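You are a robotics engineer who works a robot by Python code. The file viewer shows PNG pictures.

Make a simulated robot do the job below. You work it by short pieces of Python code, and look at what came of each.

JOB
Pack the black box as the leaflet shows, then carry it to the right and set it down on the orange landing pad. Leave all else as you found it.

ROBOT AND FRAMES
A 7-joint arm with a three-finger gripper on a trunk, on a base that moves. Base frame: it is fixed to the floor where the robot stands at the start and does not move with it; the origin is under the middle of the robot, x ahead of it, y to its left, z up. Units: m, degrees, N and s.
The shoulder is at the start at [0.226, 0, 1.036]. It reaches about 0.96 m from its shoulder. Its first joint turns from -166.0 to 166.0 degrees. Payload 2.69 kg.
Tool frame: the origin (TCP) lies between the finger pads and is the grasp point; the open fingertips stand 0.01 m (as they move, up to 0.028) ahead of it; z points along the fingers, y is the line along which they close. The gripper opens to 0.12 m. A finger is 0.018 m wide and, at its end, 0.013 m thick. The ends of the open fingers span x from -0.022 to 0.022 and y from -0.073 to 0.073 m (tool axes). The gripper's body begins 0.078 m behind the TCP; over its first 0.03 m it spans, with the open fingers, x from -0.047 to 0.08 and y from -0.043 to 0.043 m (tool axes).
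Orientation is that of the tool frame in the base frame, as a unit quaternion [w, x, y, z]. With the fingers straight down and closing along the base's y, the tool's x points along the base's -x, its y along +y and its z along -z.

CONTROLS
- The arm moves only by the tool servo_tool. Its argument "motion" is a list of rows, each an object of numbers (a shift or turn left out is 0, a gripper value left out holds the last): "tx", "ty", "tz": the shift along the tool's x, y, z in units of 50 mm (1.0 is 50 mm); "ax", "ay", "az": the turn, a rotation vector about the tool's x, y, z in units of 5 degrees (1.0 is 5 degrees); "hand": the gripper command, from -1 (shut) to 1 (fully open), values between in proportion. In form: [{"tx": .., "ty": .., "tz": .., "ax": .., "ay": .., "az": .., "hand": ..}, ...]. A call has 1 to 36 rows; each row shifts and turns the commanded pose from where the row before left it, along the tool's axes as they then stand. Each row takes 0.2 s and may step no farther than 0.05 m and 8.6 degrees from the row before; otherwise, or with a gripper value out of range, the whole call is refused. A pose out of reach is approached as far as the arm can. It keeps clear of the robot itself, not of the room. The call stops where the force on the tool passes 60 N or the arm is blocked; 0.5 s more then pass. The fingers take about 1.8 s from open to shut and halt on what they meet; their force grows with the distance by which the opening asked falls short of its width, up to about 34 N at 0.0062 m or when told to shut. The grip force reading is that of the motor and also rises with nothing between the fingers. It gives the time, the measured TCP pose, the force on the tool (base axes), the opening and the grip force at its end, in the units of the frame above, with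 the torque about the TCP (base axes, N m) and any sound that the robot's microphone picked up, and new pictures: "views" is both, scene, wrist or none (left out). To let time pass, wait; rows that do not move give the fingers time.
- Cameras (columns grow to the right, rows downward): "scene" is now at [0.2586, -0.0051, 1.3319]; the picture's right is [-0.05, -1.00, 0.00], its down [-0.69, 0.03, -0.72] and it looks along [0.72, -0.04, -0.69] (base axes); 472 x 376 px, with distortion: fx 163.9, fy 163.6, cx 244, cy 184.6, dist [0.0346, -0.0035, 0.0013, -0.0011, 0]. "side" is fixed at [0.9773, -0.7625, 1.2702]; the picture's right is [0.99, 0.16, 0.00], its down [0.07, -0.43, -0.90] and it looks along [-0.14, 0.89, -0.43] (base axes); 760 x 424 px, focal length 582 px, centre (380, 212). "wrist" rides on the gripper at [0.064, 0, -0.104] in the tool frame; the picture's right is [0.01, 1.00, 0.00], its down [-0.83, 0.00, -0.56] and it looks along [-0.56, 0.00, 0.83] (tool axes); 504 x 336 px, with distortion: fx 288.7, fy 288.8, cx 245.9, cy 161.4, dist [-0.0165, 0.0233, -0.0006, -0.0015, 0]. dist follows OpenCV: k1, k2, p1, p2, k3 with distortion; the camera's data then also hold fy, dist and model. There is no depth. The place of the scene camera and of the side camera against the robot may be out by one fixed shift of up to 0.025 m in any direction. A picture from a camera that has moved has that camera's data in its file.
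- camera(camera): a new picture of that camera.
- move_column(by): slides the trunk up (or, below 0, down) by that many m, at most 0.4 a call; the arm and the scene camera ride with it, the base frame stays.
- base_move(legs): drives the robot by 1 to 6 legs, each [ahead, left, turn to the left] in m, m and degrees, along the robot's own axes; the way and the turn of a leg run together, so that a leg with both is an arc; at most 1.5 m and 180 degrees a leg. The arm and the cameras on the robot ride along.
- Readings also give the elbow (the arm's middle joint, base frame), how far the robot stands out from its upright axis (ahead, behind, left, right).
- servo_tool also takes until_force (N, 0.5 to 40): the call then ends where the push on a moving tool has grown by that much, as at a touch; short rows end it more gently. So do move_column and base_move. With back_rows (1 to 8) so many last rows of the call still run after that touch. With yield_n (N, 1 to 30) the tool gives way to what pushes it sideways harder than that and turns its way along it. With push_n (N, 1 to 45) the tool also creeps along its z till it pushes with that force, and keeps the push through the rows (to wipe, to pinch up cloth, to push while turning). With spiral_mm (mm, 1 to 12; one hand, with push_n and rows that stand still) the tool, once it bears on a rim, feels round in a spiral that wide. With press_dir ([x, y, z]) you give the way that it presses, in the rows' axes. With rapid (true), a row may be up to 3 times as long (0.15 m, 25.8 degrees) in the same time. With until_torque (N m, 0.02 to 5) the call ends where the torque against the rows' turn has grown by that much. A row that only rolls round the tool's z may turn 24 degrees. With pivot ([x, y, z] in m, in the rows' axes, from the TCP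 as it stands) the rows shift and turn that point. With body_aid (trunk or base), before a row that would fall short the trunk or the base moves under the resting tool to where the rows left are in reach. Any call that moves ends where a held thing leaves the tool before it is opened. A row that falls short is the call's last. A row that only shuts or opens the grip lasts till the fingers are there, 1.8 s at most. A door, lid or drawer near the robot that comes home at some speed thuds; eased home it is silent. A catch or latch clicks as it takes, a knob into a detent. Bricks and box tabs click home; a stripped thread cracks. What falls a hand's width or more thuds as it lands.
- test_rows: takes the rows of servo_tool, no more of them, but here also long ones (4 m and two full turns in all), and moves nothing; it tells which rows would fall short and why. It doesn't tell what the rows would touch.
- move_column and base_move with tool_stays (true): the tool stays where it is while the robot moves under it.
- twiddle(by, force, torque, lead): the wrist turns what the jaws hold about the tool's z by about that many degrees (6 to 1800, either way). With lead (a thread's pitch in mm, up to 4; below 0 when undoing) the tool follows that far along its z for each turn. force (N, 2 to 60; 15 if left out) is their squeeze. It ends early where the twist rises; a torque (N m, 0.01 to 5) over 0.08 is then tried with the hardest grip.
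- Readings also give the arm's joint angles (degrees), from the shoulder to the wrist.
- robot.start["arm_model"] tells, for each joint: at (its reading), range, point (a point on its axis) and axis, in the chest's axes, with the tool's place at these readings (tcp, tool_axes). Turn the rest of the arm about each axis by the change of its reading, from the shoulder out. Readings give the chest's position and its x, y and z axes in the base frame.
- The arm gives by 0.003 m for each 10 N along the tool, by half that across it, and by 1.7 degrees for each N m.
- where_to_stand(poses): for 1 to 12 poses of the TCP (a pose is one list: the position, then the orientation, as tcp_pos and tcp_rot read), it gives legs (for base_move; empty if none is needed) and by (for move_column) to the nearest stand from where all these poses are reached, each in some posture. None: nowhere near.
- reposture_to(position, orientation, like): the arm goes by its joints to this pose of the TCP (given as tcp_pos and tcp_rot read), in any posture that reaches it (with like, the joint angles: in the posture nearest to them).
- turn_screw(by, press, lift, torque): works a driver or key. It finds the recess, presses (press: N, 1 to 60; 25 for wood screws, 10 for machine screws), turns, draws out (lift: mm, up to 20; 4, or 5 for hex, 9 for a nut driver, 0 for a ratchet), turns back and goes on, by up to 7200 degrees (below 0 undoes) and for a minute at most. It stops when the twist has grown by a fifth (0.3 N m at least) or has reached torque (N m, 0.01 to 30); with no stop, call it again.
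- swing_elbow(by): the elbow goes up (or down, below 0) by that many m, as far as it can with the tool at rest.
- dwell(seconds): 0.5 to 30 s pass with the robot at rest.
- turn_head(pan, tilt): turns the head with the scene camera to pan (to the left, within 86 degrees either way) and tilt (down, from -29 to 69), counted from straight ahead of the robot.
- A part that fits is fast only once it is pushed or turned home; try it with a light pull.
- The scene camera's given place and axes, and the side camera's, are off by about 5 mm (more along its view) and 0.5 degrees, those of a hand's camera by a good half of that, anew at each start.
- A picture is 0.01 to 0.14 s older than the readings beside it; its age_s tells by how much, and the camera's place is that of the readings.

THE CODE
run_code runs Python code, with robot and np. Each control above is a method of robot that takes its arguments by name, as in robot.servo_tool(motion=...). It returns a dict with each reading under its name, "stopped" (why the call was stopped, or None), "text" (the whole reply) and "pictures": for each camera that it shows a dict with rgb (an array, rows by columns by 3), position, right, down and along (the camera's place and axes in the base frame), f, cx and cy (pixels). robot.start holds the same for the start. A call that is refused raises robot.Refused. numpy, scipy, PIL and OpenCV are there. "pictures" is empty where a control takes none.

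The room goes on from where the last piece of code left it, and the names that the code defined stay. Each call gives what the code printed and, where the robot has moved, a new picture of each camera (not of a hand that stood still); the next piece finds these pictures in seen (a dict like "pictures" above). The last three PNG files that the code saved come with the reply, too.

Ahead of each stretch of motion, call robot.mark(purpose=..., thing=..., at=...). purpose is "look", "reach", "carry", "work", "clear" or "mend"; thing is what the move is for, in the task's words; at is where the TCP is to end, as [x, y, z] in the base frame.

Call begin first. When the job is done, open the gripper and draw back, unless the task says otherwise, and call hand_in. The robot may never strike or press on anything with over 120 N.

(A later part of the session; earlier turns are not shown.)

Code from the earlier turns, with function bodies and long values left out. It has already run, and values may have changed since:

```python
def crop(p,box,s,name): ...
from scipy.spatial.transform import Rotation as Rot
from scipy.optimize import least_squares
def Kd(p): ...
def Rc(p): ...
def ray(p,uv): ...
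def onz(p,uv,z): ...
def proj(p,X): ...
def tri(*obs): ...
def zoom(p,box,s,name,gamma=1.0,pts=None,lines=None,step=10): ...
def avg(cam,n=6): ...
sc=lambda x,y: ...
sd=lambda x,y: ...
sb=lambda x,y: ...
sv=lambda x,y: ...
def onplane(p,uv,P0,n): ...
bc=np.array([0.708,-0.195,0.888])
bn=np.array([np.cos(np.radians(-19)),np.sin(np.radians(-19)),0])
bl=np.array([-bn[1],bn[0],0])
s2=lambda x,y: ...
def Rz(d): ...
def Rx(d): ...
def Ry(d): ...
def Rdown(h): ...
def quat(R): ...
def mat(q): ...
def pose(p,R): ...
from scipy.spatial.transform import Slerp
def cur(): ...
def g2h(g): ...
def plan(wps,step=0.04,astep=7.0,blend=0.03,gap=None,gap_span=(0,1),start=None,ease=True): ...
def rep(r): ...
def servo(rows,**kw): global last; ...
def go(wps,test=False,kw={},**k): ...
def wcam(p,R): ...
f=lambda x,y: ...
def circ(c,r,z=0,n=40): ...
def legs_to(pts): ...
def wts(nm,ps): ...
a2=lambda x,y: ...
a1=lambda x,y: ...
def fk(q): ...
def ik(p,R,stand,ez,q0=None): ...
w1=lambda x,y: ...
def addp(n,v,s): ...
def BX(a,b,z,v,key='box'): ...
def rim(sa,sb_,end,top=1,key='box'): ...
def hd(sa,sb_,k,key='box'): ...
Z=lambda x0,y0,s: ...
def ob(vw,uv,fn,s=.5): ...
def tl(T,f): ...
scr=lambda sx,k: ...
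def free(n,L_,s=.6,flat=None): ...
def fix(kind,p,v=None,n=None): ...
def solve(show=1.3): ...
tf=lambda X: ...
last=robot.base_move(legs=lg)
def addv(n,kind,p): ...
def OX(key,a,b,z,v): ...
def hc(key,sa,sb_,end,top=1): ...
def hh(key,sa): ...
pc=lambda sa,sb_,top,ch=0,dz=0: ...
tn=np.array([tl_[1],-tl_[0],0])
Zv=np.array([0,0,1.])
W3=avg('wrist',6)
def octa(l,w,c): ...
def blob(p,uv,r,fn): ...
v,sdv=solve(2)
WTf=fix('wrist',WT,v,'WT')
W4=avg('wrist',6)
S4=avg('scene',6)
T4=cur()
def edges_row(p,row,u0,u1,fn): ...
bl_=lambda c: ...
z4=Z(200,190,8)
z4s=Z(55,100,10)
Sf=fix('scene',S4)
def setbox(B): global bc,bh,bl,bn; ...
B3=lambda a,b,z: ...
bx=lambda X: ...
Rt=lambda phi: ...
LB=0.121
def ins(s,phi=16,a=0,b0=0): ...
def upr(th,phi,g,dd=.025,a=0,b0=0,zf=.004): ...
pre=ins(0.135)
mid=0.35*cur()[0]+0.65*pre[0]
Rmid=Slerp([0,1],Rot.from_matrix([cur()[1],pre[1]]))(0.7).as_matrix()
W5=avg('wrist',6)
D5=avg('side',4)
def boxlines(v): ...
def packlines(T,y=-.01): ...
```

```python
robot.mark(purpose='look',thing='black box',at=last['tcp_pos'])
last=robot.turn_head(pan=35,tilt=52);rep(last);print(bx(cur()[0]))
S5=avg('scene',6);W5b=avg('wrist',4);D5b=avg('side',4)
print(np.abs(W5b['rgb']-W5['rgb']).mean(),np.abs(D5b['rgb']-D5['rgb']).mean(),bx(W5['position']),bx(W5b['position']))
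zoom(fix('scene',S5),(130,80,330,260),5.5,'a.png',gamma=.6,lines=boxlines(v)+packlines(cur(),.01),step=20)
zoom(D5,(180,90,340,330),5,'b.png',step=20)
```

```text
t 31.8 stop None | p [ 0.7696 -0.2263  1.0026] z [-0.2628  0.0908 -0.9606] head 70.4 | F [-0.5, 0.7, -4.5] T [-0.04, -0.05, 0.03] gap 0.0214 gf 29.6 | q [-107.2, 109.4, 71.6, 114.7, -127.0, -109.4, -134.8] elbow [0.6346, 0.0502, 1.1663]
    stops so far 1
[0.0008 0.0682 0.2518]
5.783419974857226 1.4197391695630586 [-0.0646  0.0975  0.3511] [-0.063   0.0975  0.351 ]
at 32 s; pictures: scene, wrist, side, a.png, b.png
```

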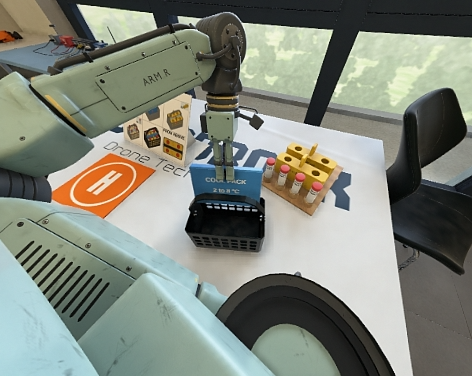

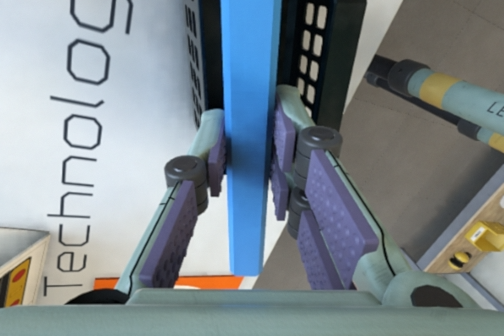

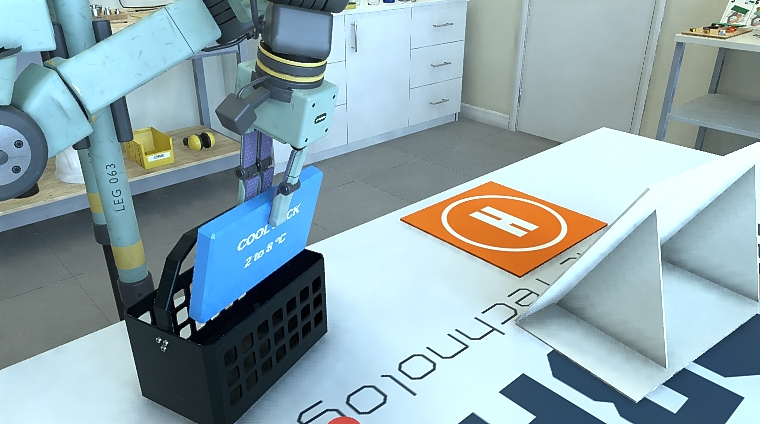

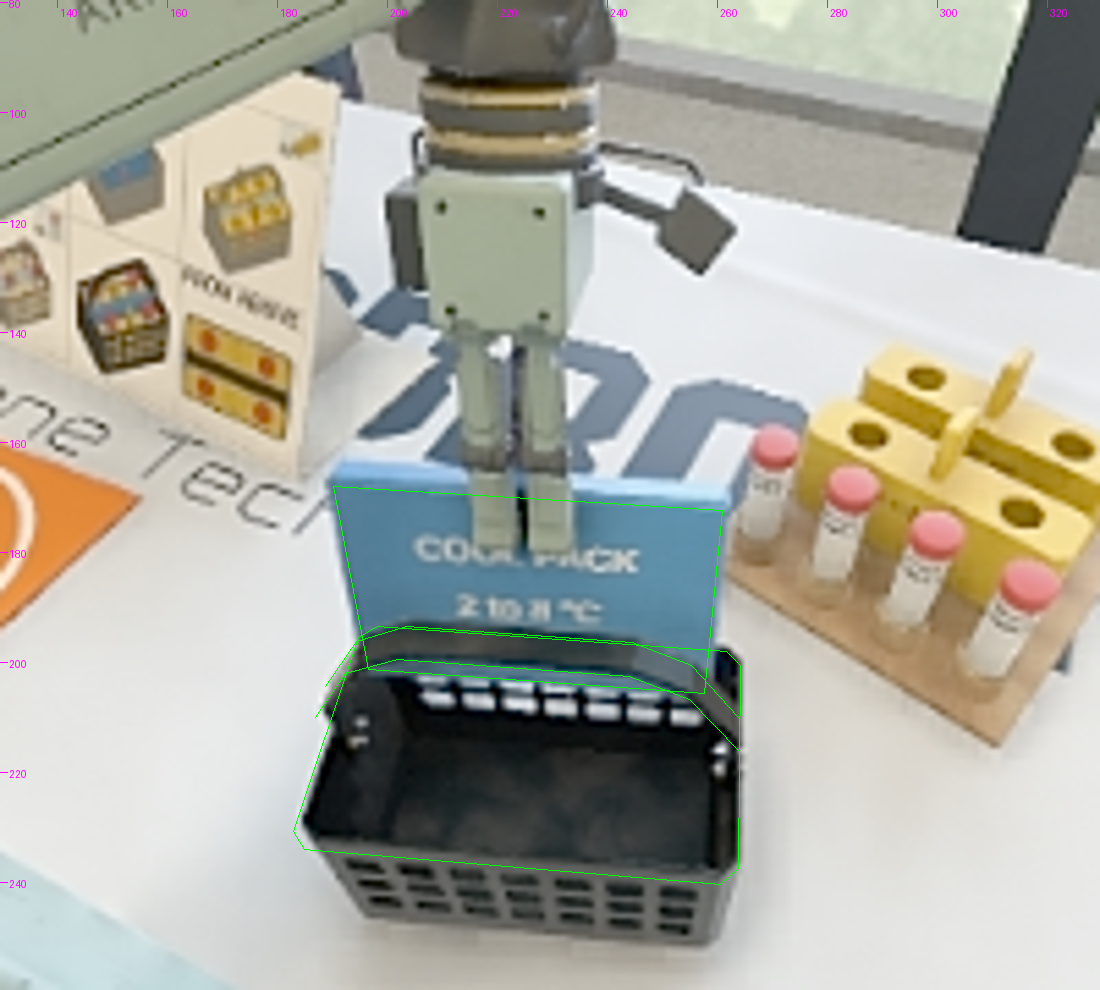

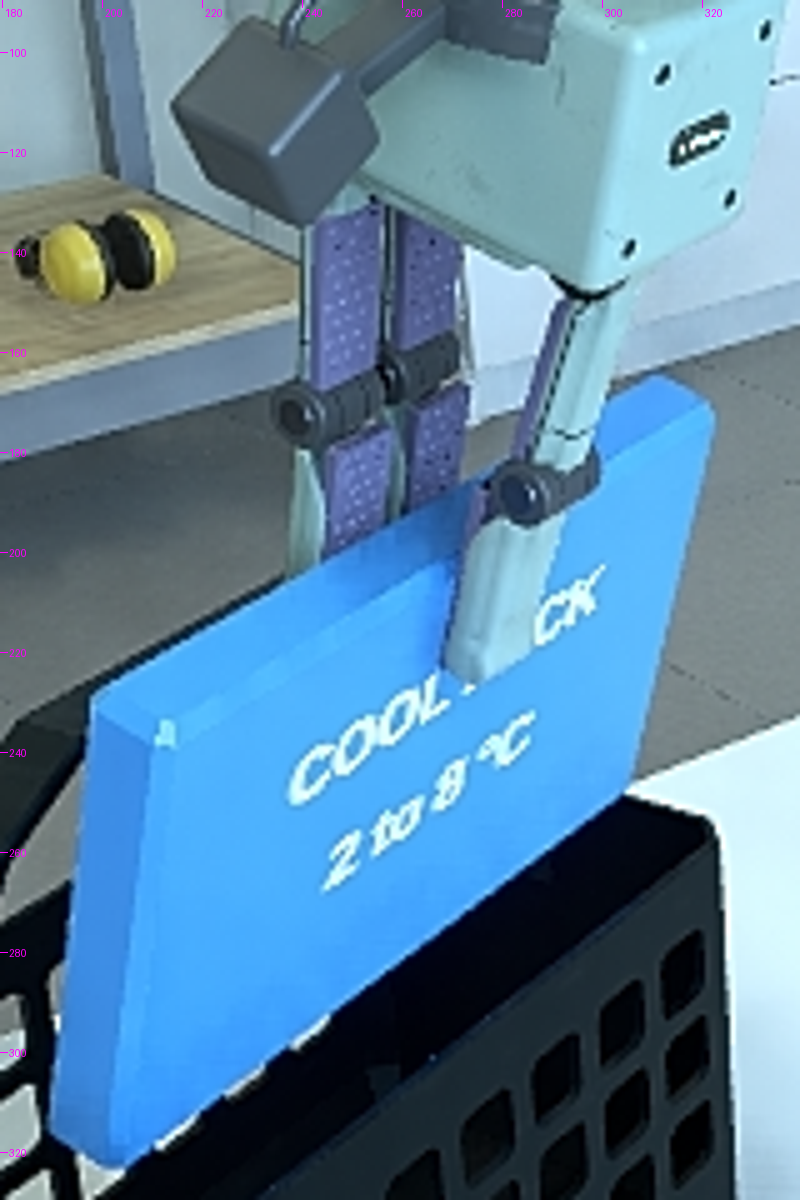

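```python
robot.mark(purpose='carry',thing='cool pack',at=[float(x) for x in ins(0)[0]])
tg=ins(0.010,b0=0.0013);go([tg],step=0.018)
print(bx(cur()[0]),bx(tg[0]))
def snap():
    W=avg('wrist',5);W['tcp']=cur();return W,avg('side',3),avg('scene',3)
W6,D6,S6=snap()
zoom(fix('wrist',W6),(0,0,504,300),2.6,'a.png',gamma=.6,lines=boxlines(v),step=20)
zoom(fix('side',D6),(110,170,350,424),4.2,'b.png',gamma=.6,lines=boxlines(v)+packlines(cur()),step=20)
zoom(fix('scene',S6),(170,130,280,260),8,'c.png',gamma=.6,lines=packlines(cur(),.01),step=20)
```

```text
t 33.9 stop None | p [ 0.7415 -0.2173  0.8844] z [-0.2612  0.0919 -0.9609] head 70.4 | F [0.6, 0.0, -3.8] T [-0.06, -0.1, 0.01] gap 0.0214 gf 29.9 | q [-111.3, 104.8, 84.8, 127.3, -116.5, -96.4, -135.8] elbow [0.6189, 0.0723, 1.1328]
    joints allow a turn about the tool's z of [310.0, -30.0]
    stops so far 1
[-0.0002  0.0387  0.1336] [0.     0.0377 0.1319]
at 34 s; pictures: scene, wrist, side, a.png, b.png, c.png
```

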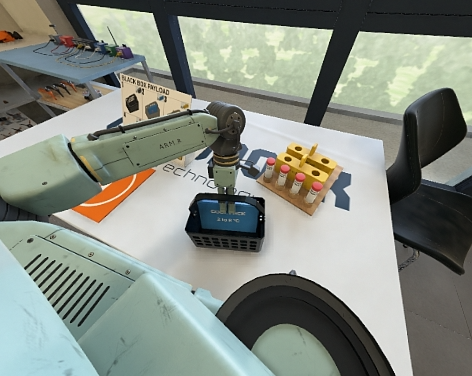

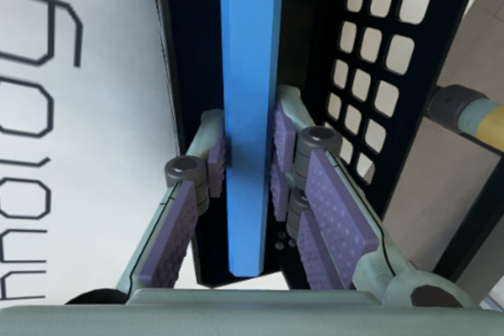

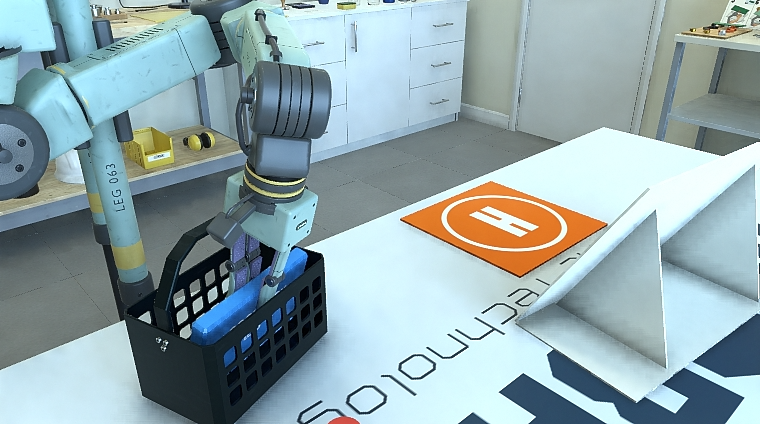

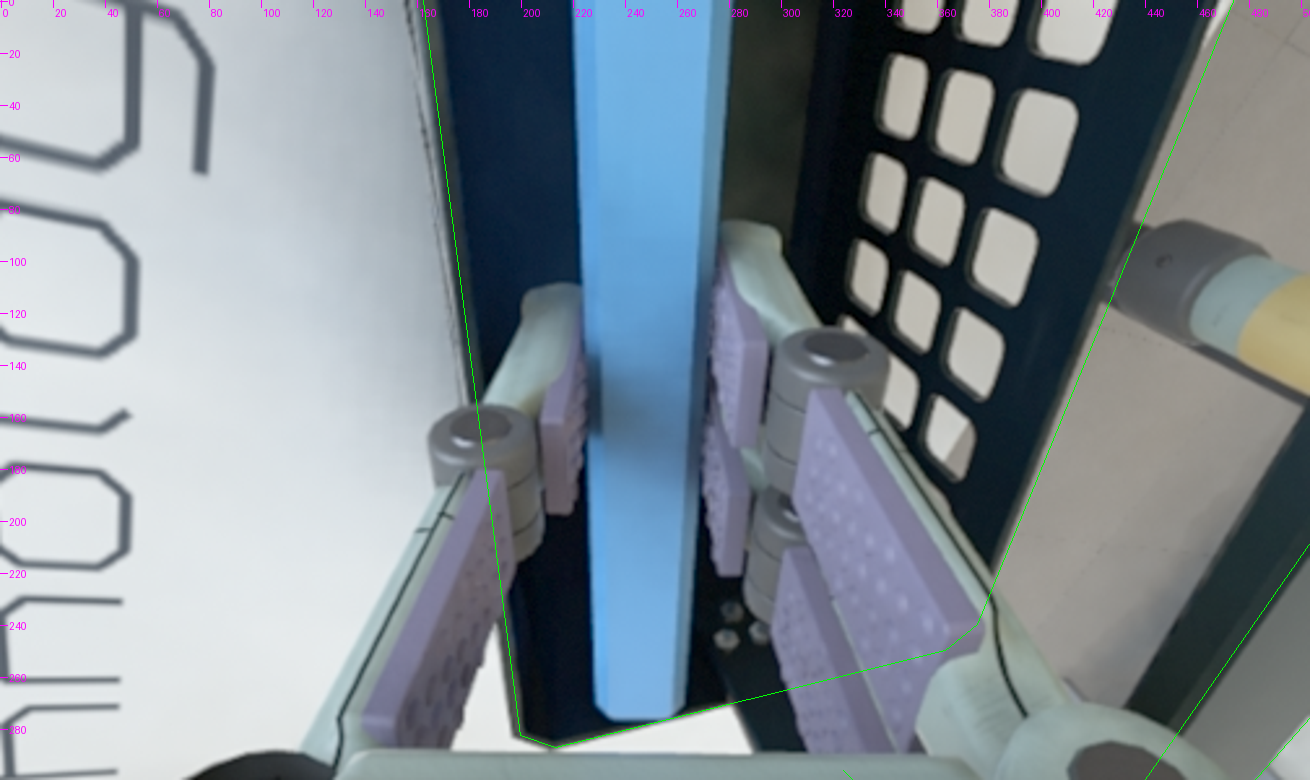

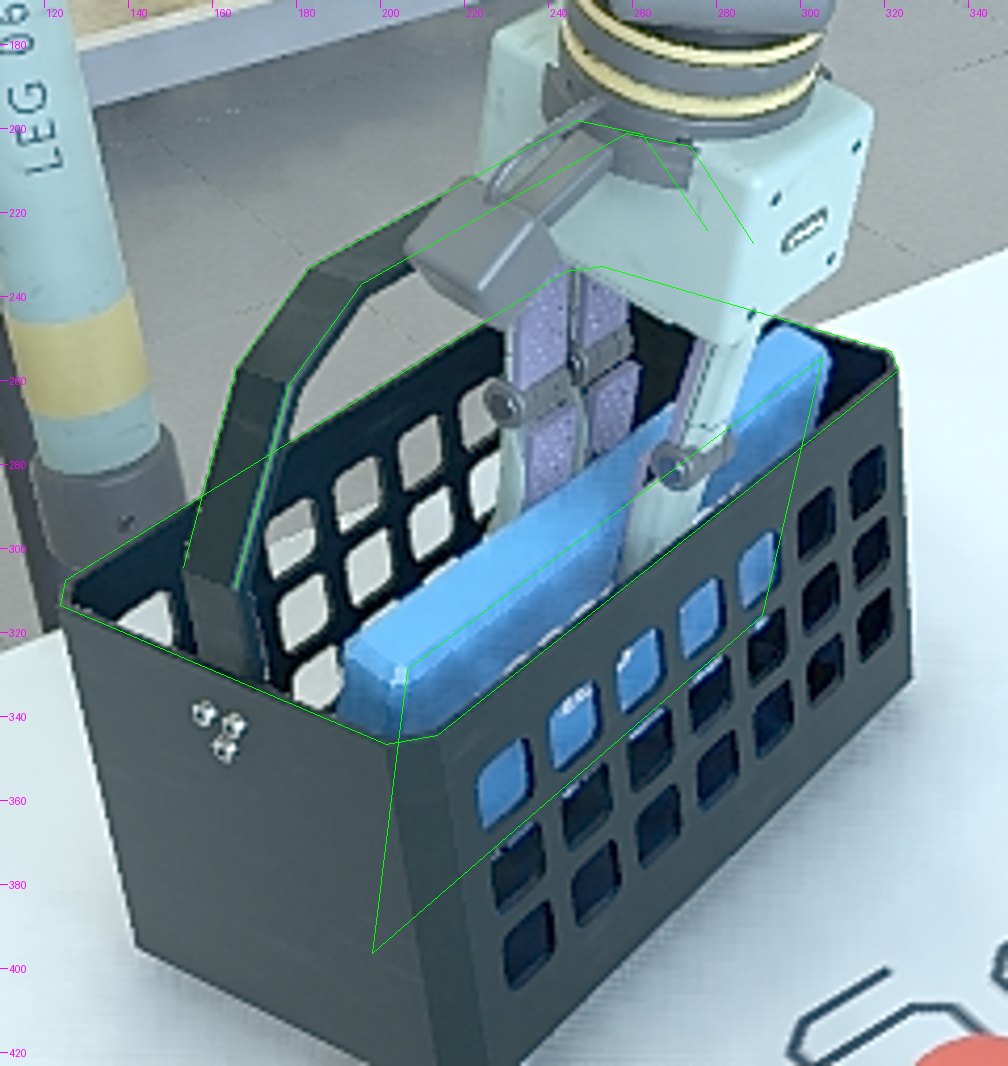

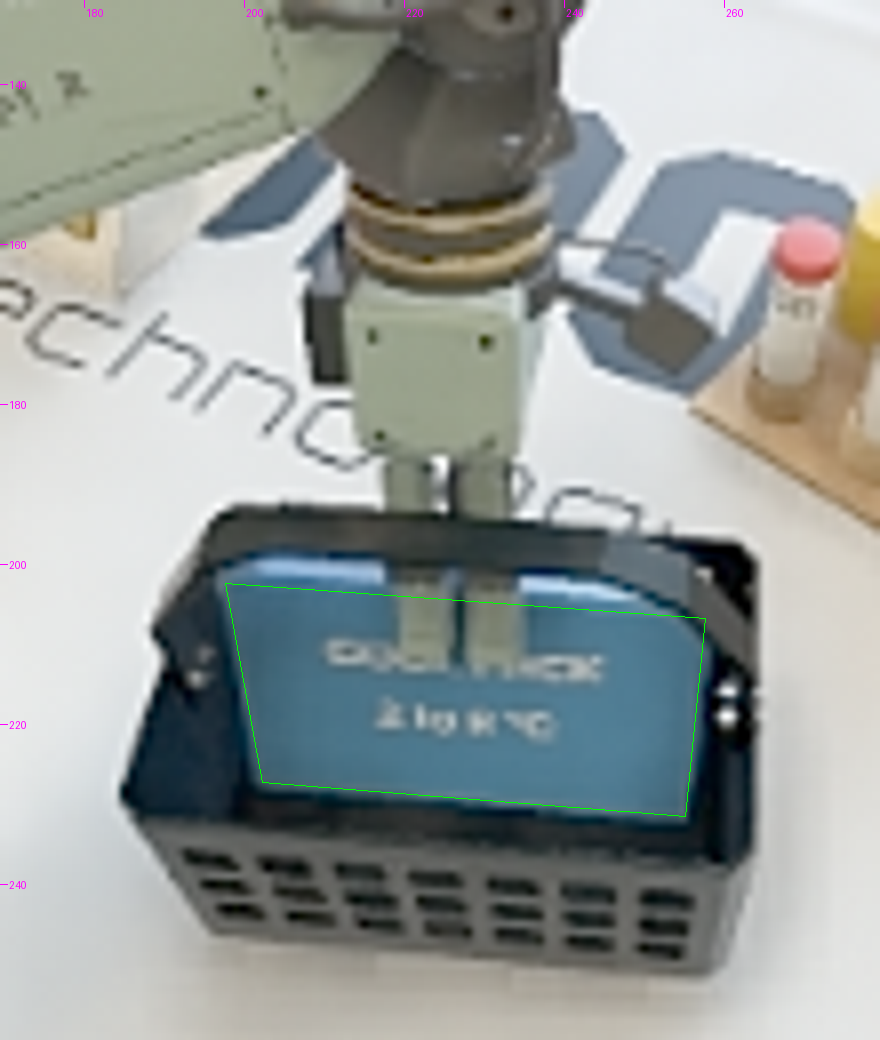

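```python
from scipy.ndimage import map_coordinates
def edgepts(p,A,B,pol=0,rng=6,n=25,ok=lambda u,v:True,ch=None):
    g=p['rgb'].mean(2) if ch is None else ch(p['rgb'])
    g=np.sqrt(np.clip(g,0,None))
    ts=np.linspace(0,1,n);uv=proj(p,[A+(B-A)*t for t in ts]);uv2=proj(p,[A+(B-A)*(t+.01) for t in ts]);out=[]
    for a,b in zip(uv,uv2):
        if not(4<a[0]<g.shape[1]-5 and 2<a[1]<g.shape[0]-3 and ok(*a)): continue
        d=(b-a)/np.linalg.norm(b-a);nn=np.array([d[1],-d[0]]);s=np.arange(-rng,rng+.01,.25)
        pr=np.mean([map_coordinates(g,[(a+k*d)[1]+s*nn[1],(a+k*d)[0]+s*nn[0]],order=1,mode='nearest') for k in(-1,0,1)],0)**2
        gr=np.convolve(np.gradient(pr),np.ones(5)/5,'same');gr=np.abs(gr) if pol==0 else pol*gr
        i=int(np.argmax(gr[4:-4]))+4;w=np.clip(gr[i-4:i+5],1e-9,None)
        out.append(a+nn*(w*s[i-4:i+5]).sum()/w.sum())
    return out
def fitcam(p,sets,piv,sp=.002,sr=.004):
    # sets: (A,B,pts); returns rigid correction of the camera about piv
    rs=[(A,B,np.array([ray(p,u)[1] for u in P_])) for A,B,P_ in sets if len(P_)]
    def res(x):
        R=Rot.from_rotvec(x[3:]).as_matrix();o=piv+x[:3]+R@(p['position']-piv);r=[]
        for A,B,vs in rs:
            n=np.cross(A-o,B-o);n/=np.linalg.norm(n);r.append(p['f']*(vs@R.T@n)/np.sqrt(len(vs))/0.4)
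        return np.concatenate(r+[x[:3]/sp,x[3:]/sr])
    s=least_squares(res,np.zeros(6),loss='soft_l1');k=0;o=[]
    for A,B,vs in rs: e=s.fun[k:k+len(vs)]*.4*np.sqrt(len(vs));k+=len(vs);o.append((len(vs),round(e.mean(),2).item(),round(e.std(),2).item()))
    print('res',o);R=Rot.from_rotvec(s.x[3:]).as_matrix();q=dict(p);M=R@Rc(p)
    q.update(position=piv+s.x[:3]+R@(p['position']-piv),right=M[:,0],down=M[:,1],along=M[:,2]);return q
def toolfrom(q):
    R=Rc(q)@Rc(WTf).T;return q['position']-R@WTf['position'],R
def showT(T,n=''):
    M=np.array([bl,bn,Zv])@T[1];print(n,'tcp',bx(T[0]),'x',M[:,0],'z',M[:,2])
Wf=fix('wrist',W6);hl,hw,_,hz=v['dim']
segs=[(B3(-.06,hw,hz),B3(.098,hw,hz),-1,lambda u,v:v<145 or v>245),(B3(-.06,-hw,hz),B3(.098,-hw,hz),1,lambda u,v:25<v<80 or 120<v<215),(B3(0,-.009,.203),B3(.05,-.009,.203),-1,lambda u,v:v<265),(B3(0,.009,.208),B3(.05,.009,.208),1,lambda u,v:v<270),(B3(hl,.057,hz),B3(hl,.012,hz),0,lambda u,v:u<232 or u>262)]
sets=[(A,B,edgepts(Wf,A,B,pol,12,ok=ok)) for A,B,pol,ok in segs]
for ss in (sets,[sets[i] for i in (0,1,4)]):
    q=fitcam(Wf,ss,cur()[0]);T=toolfrom(q);showT(T,'fit');print('foot',bx(T[0]+T[1]@[.09,0,LB]),bx(T[0]+T[1]@[-.09,0,LB]))
showT(cur(),'read')
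zoom(q,(140,0,504,300),3.4,'a.png',gamma=.6,lines=boxlines(v),step=20,pts=[onz(q,u,0.7) for s in sets for u in s[2]])
```

```text
res [(14, 0.28, 0.78), (15, -0.53, 0.1), (2, 1.54, 1.59), (14, 0.06, 0.29)]
fit tcp [-0.0015  0.0375  0.1335] x [-1.      0.003  -0.0024] z [ 0.0016 -0.2671 -0.9638]
foot [-0.0913  0.0055  0.0167] [0.0887 0.005  0.0171]
res [(14, 0.2, 0.78), (15, -0.08, 0.07), (14, -0.04, 0.13)]
fit tcp [0.0006 0.0376 0.1319] x [-1.      0.0033 -0.0032] z [ 0.0022 -0.2776 -0.9608]
foot [-0.0891  0.0043  0.0153] [0.0909 0.0037 0.0159]
read tcp [-0.0002  0.0387  0.1336] x [-1.      0.0015  0.0009] z [-0.0012 -0.2769 -0.9609]
at 34 s; pictures: a.png
```

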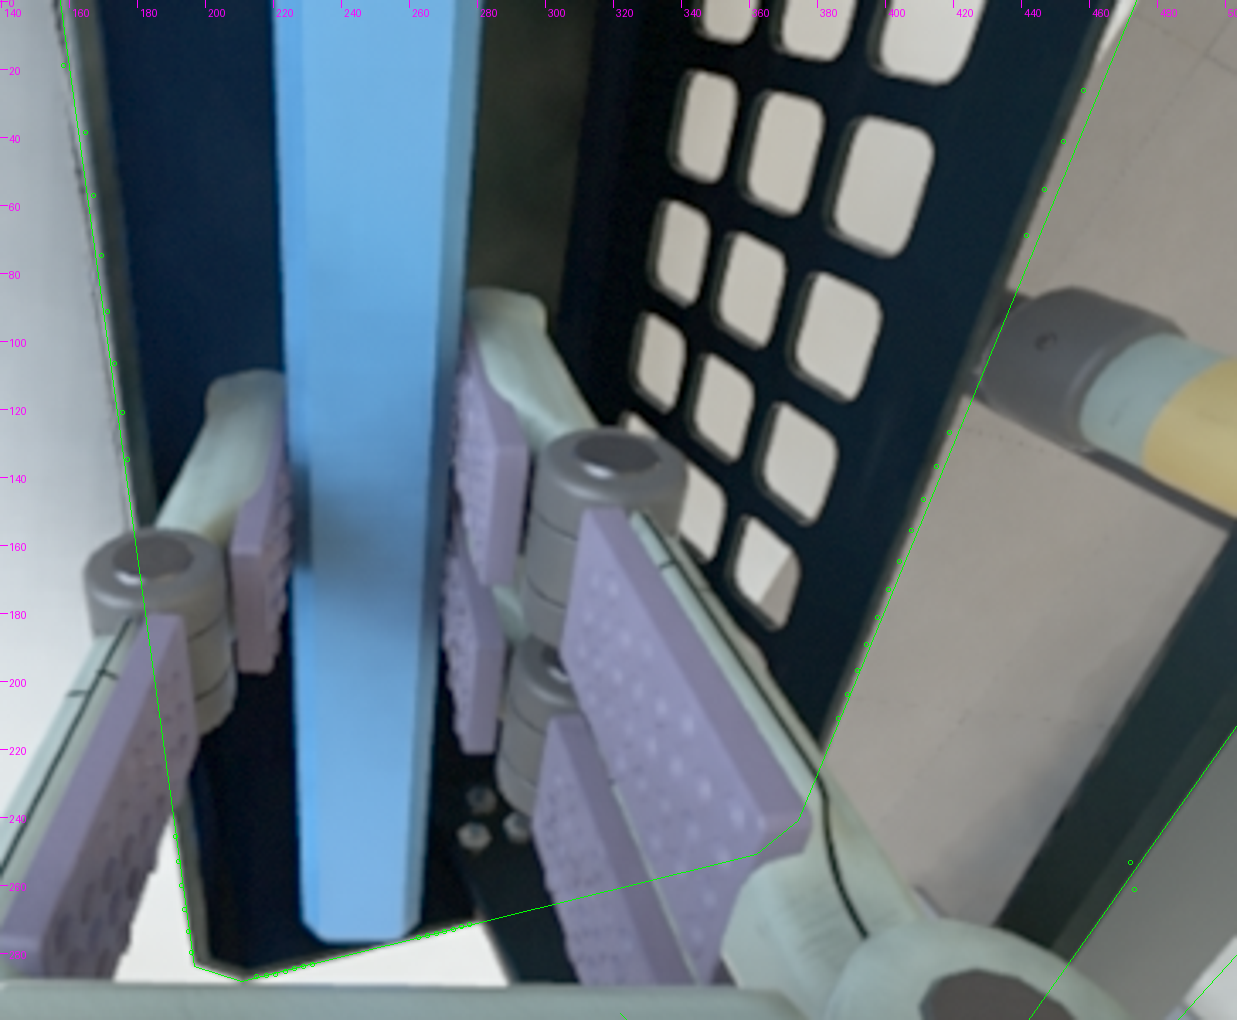

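```python
rows=[{'tz':0.005/0.05,'ty':0.0008/0.05},{'tz':0.003/0.05}]+[{'tz':0.001/0.05}]*10
servo(rows,until_force=3.0);showT(cur())
```

```text
t 36.0 stop stopped in row 8: the force on the tool changed by as much as was asked; the commanded pose now lies on the row's line, as far along as the tool got | p [ 0.7374 -0.2162  0.8718] z [-0.2628  0.0908 -0.9606] head 70.4 | F [0.4, -0.1, -3.6] T [-0.01, -0.07, -0.01] gap 0.0214 gf 29.4 | q [-111.6, 103.9, 86.2, 128.3, -115.1, -95.6, -136.2] elbow [0.6217, 0.0738, 1.124]
    joints allow a turn about the tool's z of [310.0, -30.0]
    stops so far 1
    stopped in row 8 the force on the tool changed by as much as was asked; the commanded pose now lies on the row's line, as far along as the tool got
 tcp [-0.0005  0.0345  0.121 ] x [-1.      0.0017  0.0025] z [-0.0029 -0.278  -0.9606]
at 36 s; pictures: scene, wrist, side
```

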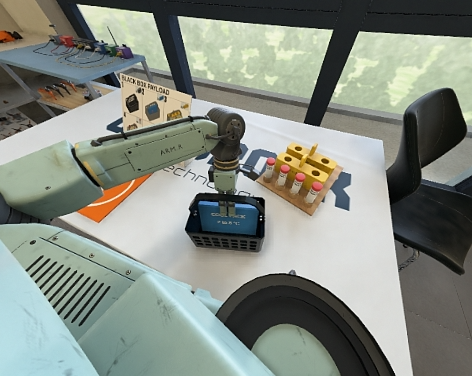

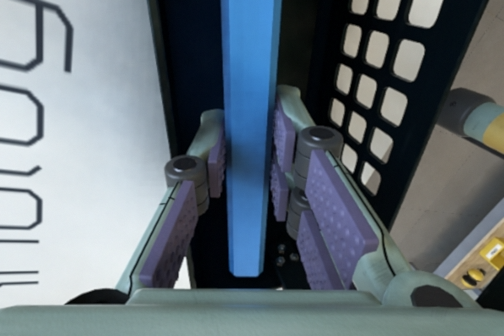

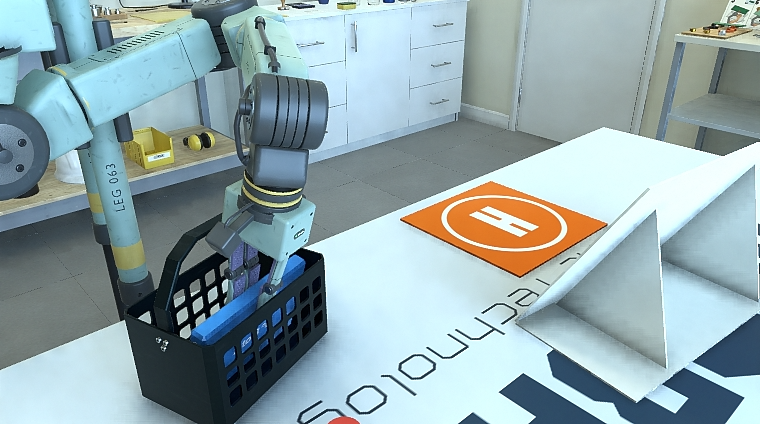

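```python
def sdist(P_,poly):
    d=[]
    for A,B in zip(poly[:-1],poly[1:]):
        A=np.array(A);B=np.array(B);t=np.clip((P_-A)@(B-A)/((B-A)@(B-A)),0,1);d.append(np.linalg.norm(P_-A-t*(B-A)))
    return min(d)
def outline(g): return [(g/2+.013,.028),(g/2+.014,-.014),(g/2+.021,-.02),(g/2+.021,-.028),(.039,-.076),(.039,-.082),(.0435,-.083),(.0435,-.14)]
def clear(T,g):
    o=[]
    for pts in ([B3(0,.0092,.203),B3(0,.0092,.208)],[B3(0,.064,.12),B3(0,.067,.12)]):
        ds=[]
        for X in pts:
            t=T[1].T@(X-T[0]);P_=np.array([abs(t[1]),t[2]]);ol=outline(g)
            ds.append(sdist(P_,ol)*(1 if P_[0]>np.interp(-P_[1],[-a[1] for a in ol],[a[0] for a in ol]) else -1))
        o.append(round(min(ds),4))
    return o
sched=[(16.5,17,.027),(15.5,18.5,.027),(14,21,.031),(12,24,.031),(10,27,.036),(8,29.5,.036),(6.5,31.5,.036),(5,33.5,.036),(3.8,35,.036),(2.8,36,.036),(2,37,.036),(1.5,37.5,.036)]
for th,ph,g in sched:
    T=upr(th,ph,g,dd=.026,zf=.003);r=np.radians(ph-th)
    print(th,ph,g,bx(T[0]),clear(T,g),'play %.4f cover %.4f'%(g-.02*np.cos(r)-.023*np.sin(r),.023*np.cos(r)-.02*np.sin(r)))
W7=avg('wrist',4);Wf=fix('wrist',W7)
segs=[(B3(-.06,hw,hz),B3(.07,hw,hz),-1,lambda u,v:v<145 or v>260),(B3(-.06,-hw,hz),B3(.098,-hw,hz),1,lambda u,v:25<v<80 or 130<v<215),(B3(hl,.057,hz),B3(hl,.012,hz),0,lambda u,v:v<286)]
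sets=[(A,B,edgepts(Wf,A,B,pol,rng,ok=ok)) for (A,B,pol,ok),rng in zip(segs,(12,12,4))]
q=fitcam(Wf,sets,cur()[0]);T=toolfrom(q);showT(T,'fit');print('foot',bx(T[0]+T[1]@[.09,0,LB]),bx(T[0]+T[1]@[-.09,0,LB]))
```

```text
16.5 17 0.027 [0.     0.0312 0.1208] [np.float64(0.0064), np.float64(0.0042)] play 0.0068 cover 0.0228
15.5 18.5 0.027 [-0.      0.0305  0.1214] [np.float64(0.0075), np.float64(0.0049)] play 0.0058 cover 0.0219
14 21 0.031 [-0.      0.0276  0.123 ] [np.float64(0.0073), np.float64(0.0056)] play 0.0083 cover 0.0204
12 24 0.031 [0.     0.0262 0.124 ] [np.float64(0.0092), np.float64(0.006)] play 0.0067 cover 0.0183
10 27 0.036 [-0.      0.0225  0.1259] [np.float64(0.0078), np.float64(0.0053)] play 0.0101 cover 0.0161
8 29.5 0.036 [-0.      0.0207  0.1267] [np.float64(0.0086), np.float64(0.0047)] play 0.0090 cover 0.0141
6.5 31.5 0.036 [-0.      0.0195  0.1271] [np.float64(0.0095), np.float64(0.0038)] play 0.0082 cover 0.0124
5 33.5 0.036 [0.     0.0183 0.1274] [np.float64(0.0103), np.float64(0.0034)] play 0.0074 cover 0.0107
3.8 35 0.036 [-0.      0.0172  0.1276] [np.float64(0.0108), np.float64(0.0037)] play 0.0070 cover 0.0093
2.8 36 0.036 [-0.      0.0162  0.1277] [np.float64(0.0109), np.float64(0.0042)] play 0.0067 cover 0.0083
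2 37 0.036 [0.     0.0155 0.1278] [np.float64(0.0113), np.float64(0.0044)] play 0.0064 cover 0.0074
1.5 37.5 0.036 [0.     0.015  0.1278] [np.float64(0.0114), np.float64(0.0046)] play 0.0063 cover 0.0069
res [(11, 0.05, 0.15), (13, -0.03, 0.06)]
fit tcp [-0.0011  0.0337  0.1197] x [-1.      0.0037 -0.0035] z [ 0.0023 -0.2814 -0.9596]
foot [-0.0908 -0.      0.0033] [ 0.0892 -0.0007  0.0039]
at 36 s; pictures: none, as the robot has not moved
```

```python
def rows_for(poses,start=None):
    p,R=start or cur();rows=[]
    for w in poses:
        q,Q=w[0],w[1];t=R.T@(q-p)/0.05;a=np.degrees(Rot.from_matrix(R.T@Q).as_rotvec())/5
        r={k:float(x) for k,x in zip(('tx','ty','tz','ax','ay','az'),np.r_[t,a])}
        if len(w)>2: r['hand']=g2h(w[2])
        rows.append(r);p,R=q,Q
    return rows
sched=[(16.5,16.7,.027),(16,17.3,.027),(15,18.5,.027),(14,20,.031),(13,21.3,.031),(12,22.6,.031),(11,24,.031),(10,25.3,.035),(9,26.6,.035),(8,27.8,.035),(7,29,.035),(6,30.2,.035),(5,31.3,.035),(4,32.3,.035),(3.2,33,.035),(2.5,33.6,.035),(2,34,.035)]
ps=[upr(th,ph,g,dd=.026,zf=.0035,b0=.0005)+(g,) for th,ph,g in sched]
print([tuple(map(float,clear(p_[:2],p_[2]))) for p_ in ps])
robot.mark(purpose='work',thing='cool pack',at=[float(x) for x in ps[-1][0]])
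servo(rows_for(ps[:9]));showT(cur());print(bx(ps[8][0]))
```

```text
[(0.0062, 0.0041), (0.0065, 0.0045), (0.0071, 0.0054), (0.0059, 0.006), (0.0065, 0.0067), (0.0071, 0.0074), (0.0079, 0.0072), (0.006, 0.007), (0.0065, 0.0067), (0.0068, 0.0064), (0.0072, 0.006), (0.0076, 0.0056), (0.0078, 0.0055), (0.0079, 0.0057), (0.0078, 0.0061), (0.0077, 0.0065), (0.0076, 0.0069)]
t 38.1 stop None | p [ 0.7264 -0.2104  0.8772] z [-0.4139  0.152  -0.8975] head 70.2 | F [-0.6, -0.1, -0.4] T [0.03, 0.0, 0.04] gap 0.0347 gf 0.1 | q [-108.2, 104.6, 89.0, 124.1, -121.1, -101.6, -135.2] elbow [0.6389, 0.0625, 1.1268]
    joints allow a turn about the tool's z of [310.0, -30.0]
    stops so far 1
 tcp [0.0013 0.0222 0.1264] x [-1.     -0.0035 -0.0027] z [ 0.004  -0.4409 -0.8975]
[0.     0.0216 0.1265]
at 38 s; pictures: scene, wrist, side
```

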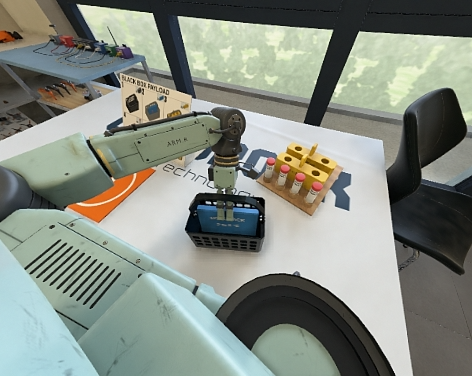

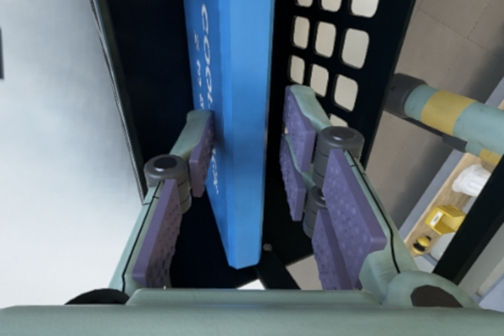

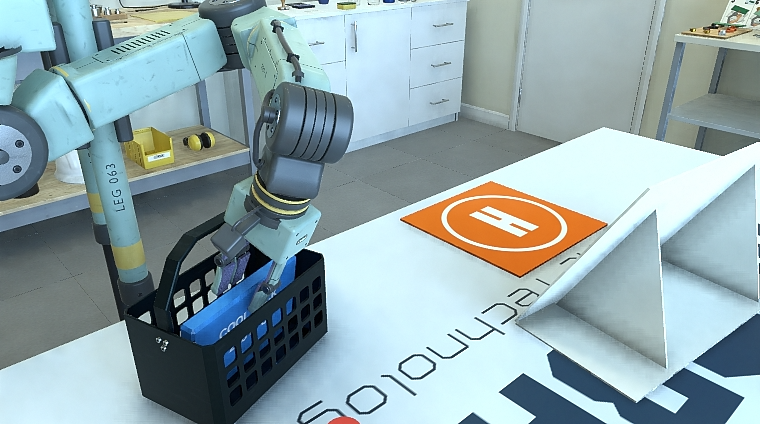

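```python
servo(rows_for(ps[9:],start=ps[8][:2])+[{},{},{}]);showT(cur());print(bx(ps[-1][0]))
W8,D8,S8=snap()
def packbox(a=0,b=0,th=0,yaw=0,zf=.003):
    f=lambda x,y,z:B3(a+x,b+y+z*np.radians(th)+x*np.radians(yaw),zf+z)
    return [[f(x,y,.119) for x,y in [(-.0898,-.007),(.0898,-.007),(.0898,.007),(-.0898,.007),(-.0898,-.007)]],[f(x,.01,z) for x,z in [(-.0898,.003),(.0898,.003),(.0898,.116),(-.0898,.116),(-.0898,.003)]]]
zoom(fix('wrist',W8),(0,0,504,300),2.6,'a.png',gamma=.6,lines=boxlines(v)+packbox(),step=20)
zoom(fix('side',D8),(110,170,350,424),4.2,'b.png',gamma=.6,lines=boxlines(v)+packbox(),step=20)
```

```text
t 40.4 stop None | p [ 0.7192 -0.2085  0.879 ] z [-0.5204  0.1908 -0.8324] head 70.3 | F [-0.5, 0.4, 0.3] T [-0.02, -0.02, 0.02] gap 0.0347 gf 0.0 | q [-105.0, 108.2, 94.2, 121.1, -126.3, -102.3, -133.2] elbow [0.6496, 0.0424, 1.1466]
    mean force [-0.15, -0.2, -0.11]
    joints allow a turn about the tool's z of [310.0, -10.0]
    stops so far 1
 tcp [0.0006 0.0148 0.1282] x [-1.     -0.0026 -0.0039] z [ 0.0047 -0.5542 -0.8324]
[0.     0.0147 0.1281]
at 40 s; pictures: scene, wrist, side, a.png, b.png
```

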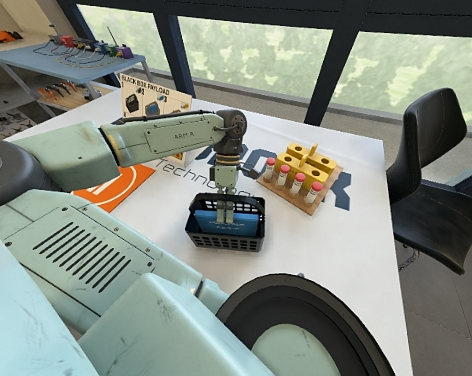

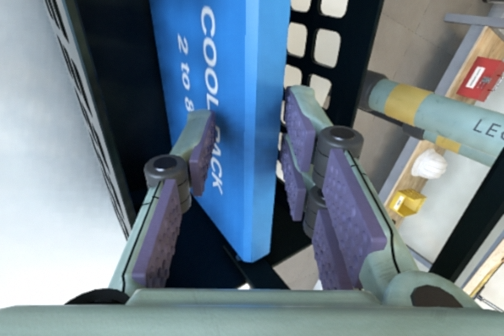

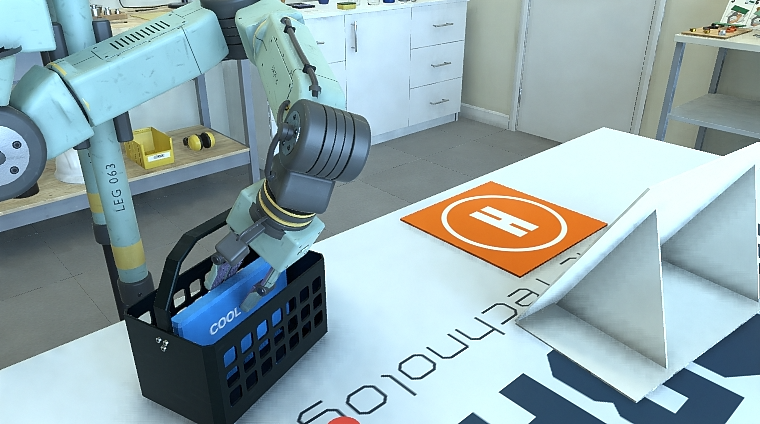

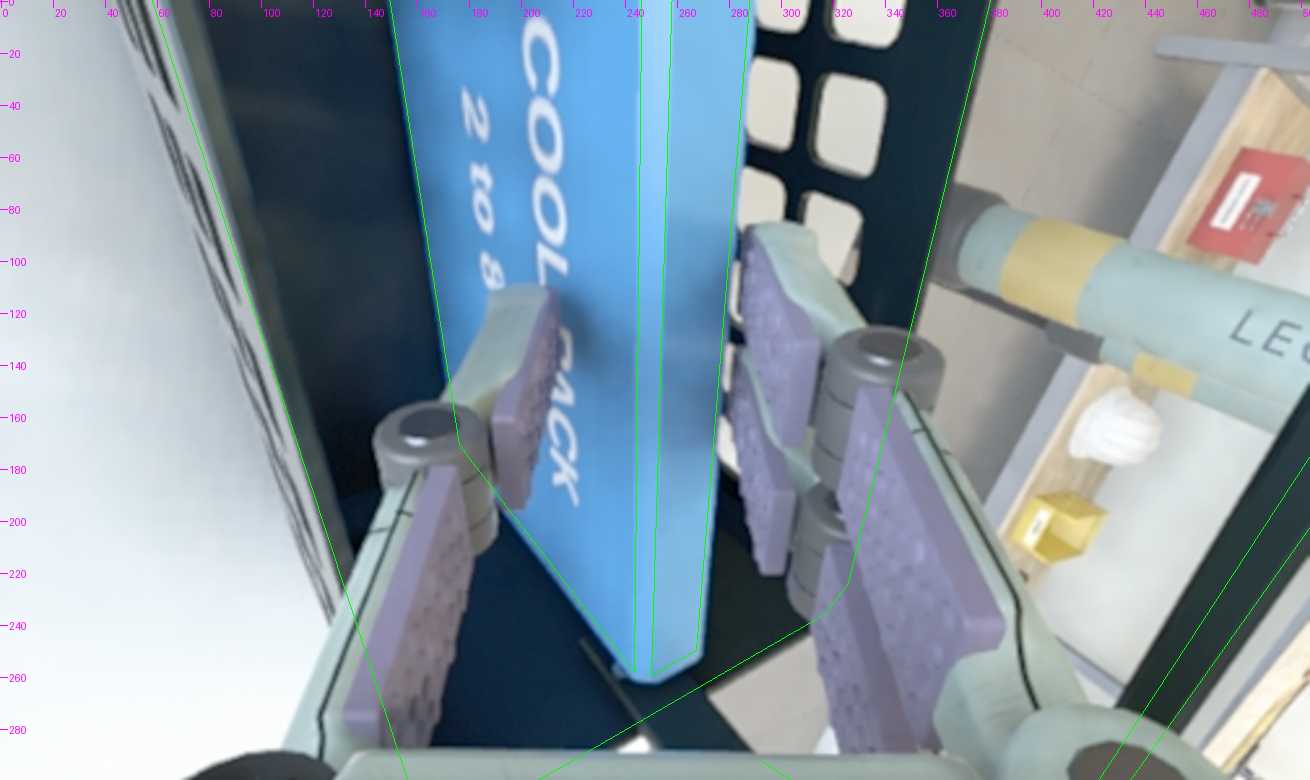

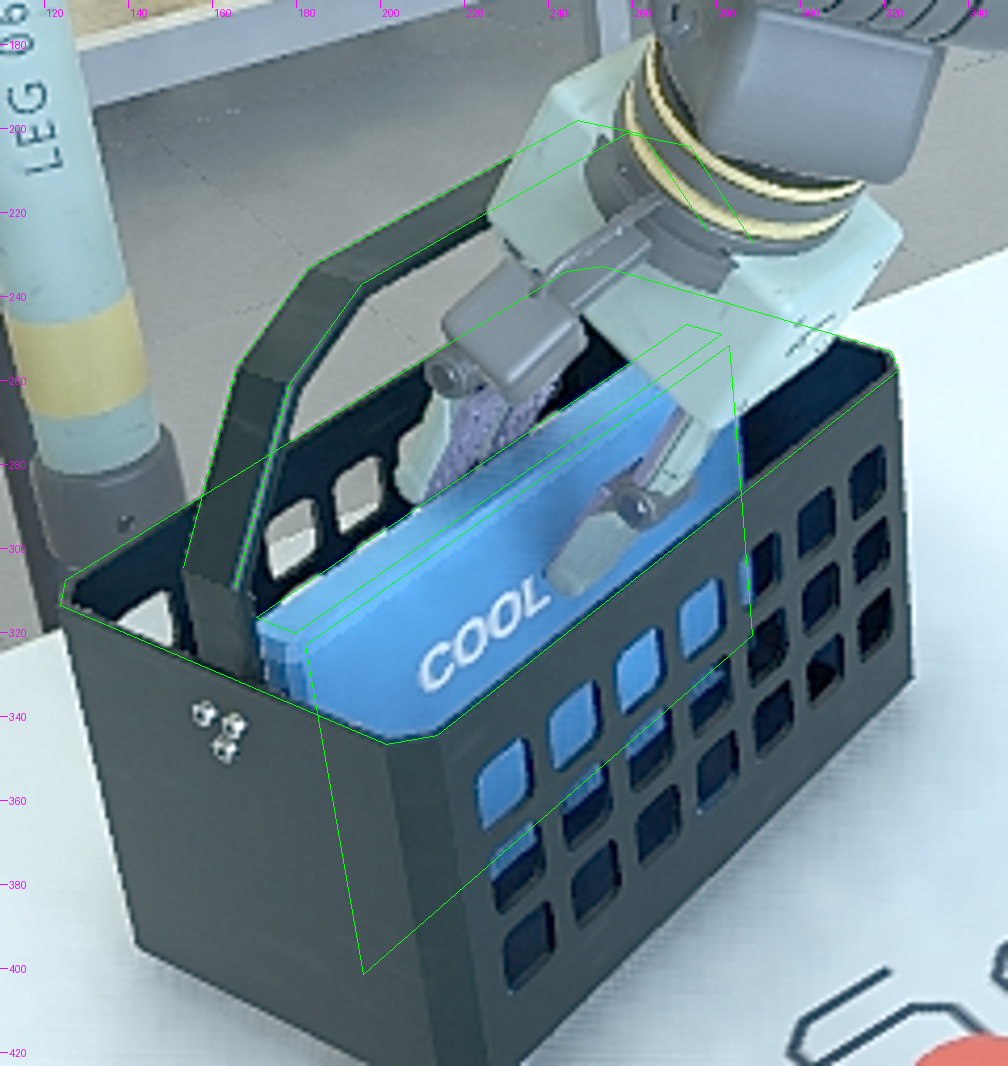

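```python
p,R=cur()
w1_=(p-0.03*R[:,2]+0.002*R[:,1],R,0.012);w2_=(p-0.115*R[:,2]+0.002*R[:,1],R)
h1=np.array([0.8604,-0.5294,0.89]);Rh=Rdown(35.1-90)
wp=[w1_,w2_,(h1+0.0035*tn+0.085*Zv,Rh),(h1+0.0035*tn+0.055*Zv,Rh)]
go(wp,test=True,astep=8,blend=.02)
go(wp+[(B3(0,.0405,.28),Rdown(bh-90)),(B3(0,.0405,.128),None)],test=True,astep=25,step=.1)
go(wp+[(B3(-.22,-.04,.28),Rdown(bh-100)),(B3(0,-.0405,.28),Rdown(bh-90)),(B3(0,-.0405,.128),None)],test=True,astep=25,step=.1)
robot.mark(purpose='reach',thing='yellow vial holder',at=[float(x) for x in h1])
go(wp,astep=8,blend=.02,gap=0.05,gap_span=(.5,1))
W9,D9,S9=snap()
def hlines(key,v): 
    return [[OX(key,a,b,z,v) for a,b in octa(*v['hd'][:3])] for z in (v['hd'][3],.76)]+[[OX(key,a,b,.89,v) for a,b in octa(.007,.016,.001)]]
zoom(fix('wrist',W9),(0,0,504,300),2.6,'a.png',lines=hlines('h1',v)+hlines('h2',v),step=20)
zoom(fix('side',D9),(110,170,350,424),4.2,'b.png',gamma=.6,lines=boxlines(v)+packbox(),step=20)
```

```text
23 every row is in reach
16 every row is in reach
18 would fall short: row 16, 17, 18 (row 16: the arm would meet the robot's body; short by 0.009 m and 0.0 degrees; the last pose is in reach with the trunk moved by -0.05 m; with body_aid the robot looks for a place from which the rows are in reach)
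t 45.5 stop None | p [ 0.8652 -0.5321  0.9419] z [-0.0008  0.0072 -1.    ] head -54.4 | F [-0.6, 0.8, 0.4] T [-0.02, 0.0, -0.01] gap 0.05 gf 0.1 | q [-59.9, 102.4, 81.4, 90.6, -102.6, -98.6, -27.2] elbow [0.7804, -0.1864, 1.1202]
    joints allow a turn about the tool's z of [200.0, -150.0]
    stops so far 1
at 45 s; pictures: scene, wrist, side, a.png, b.png
```

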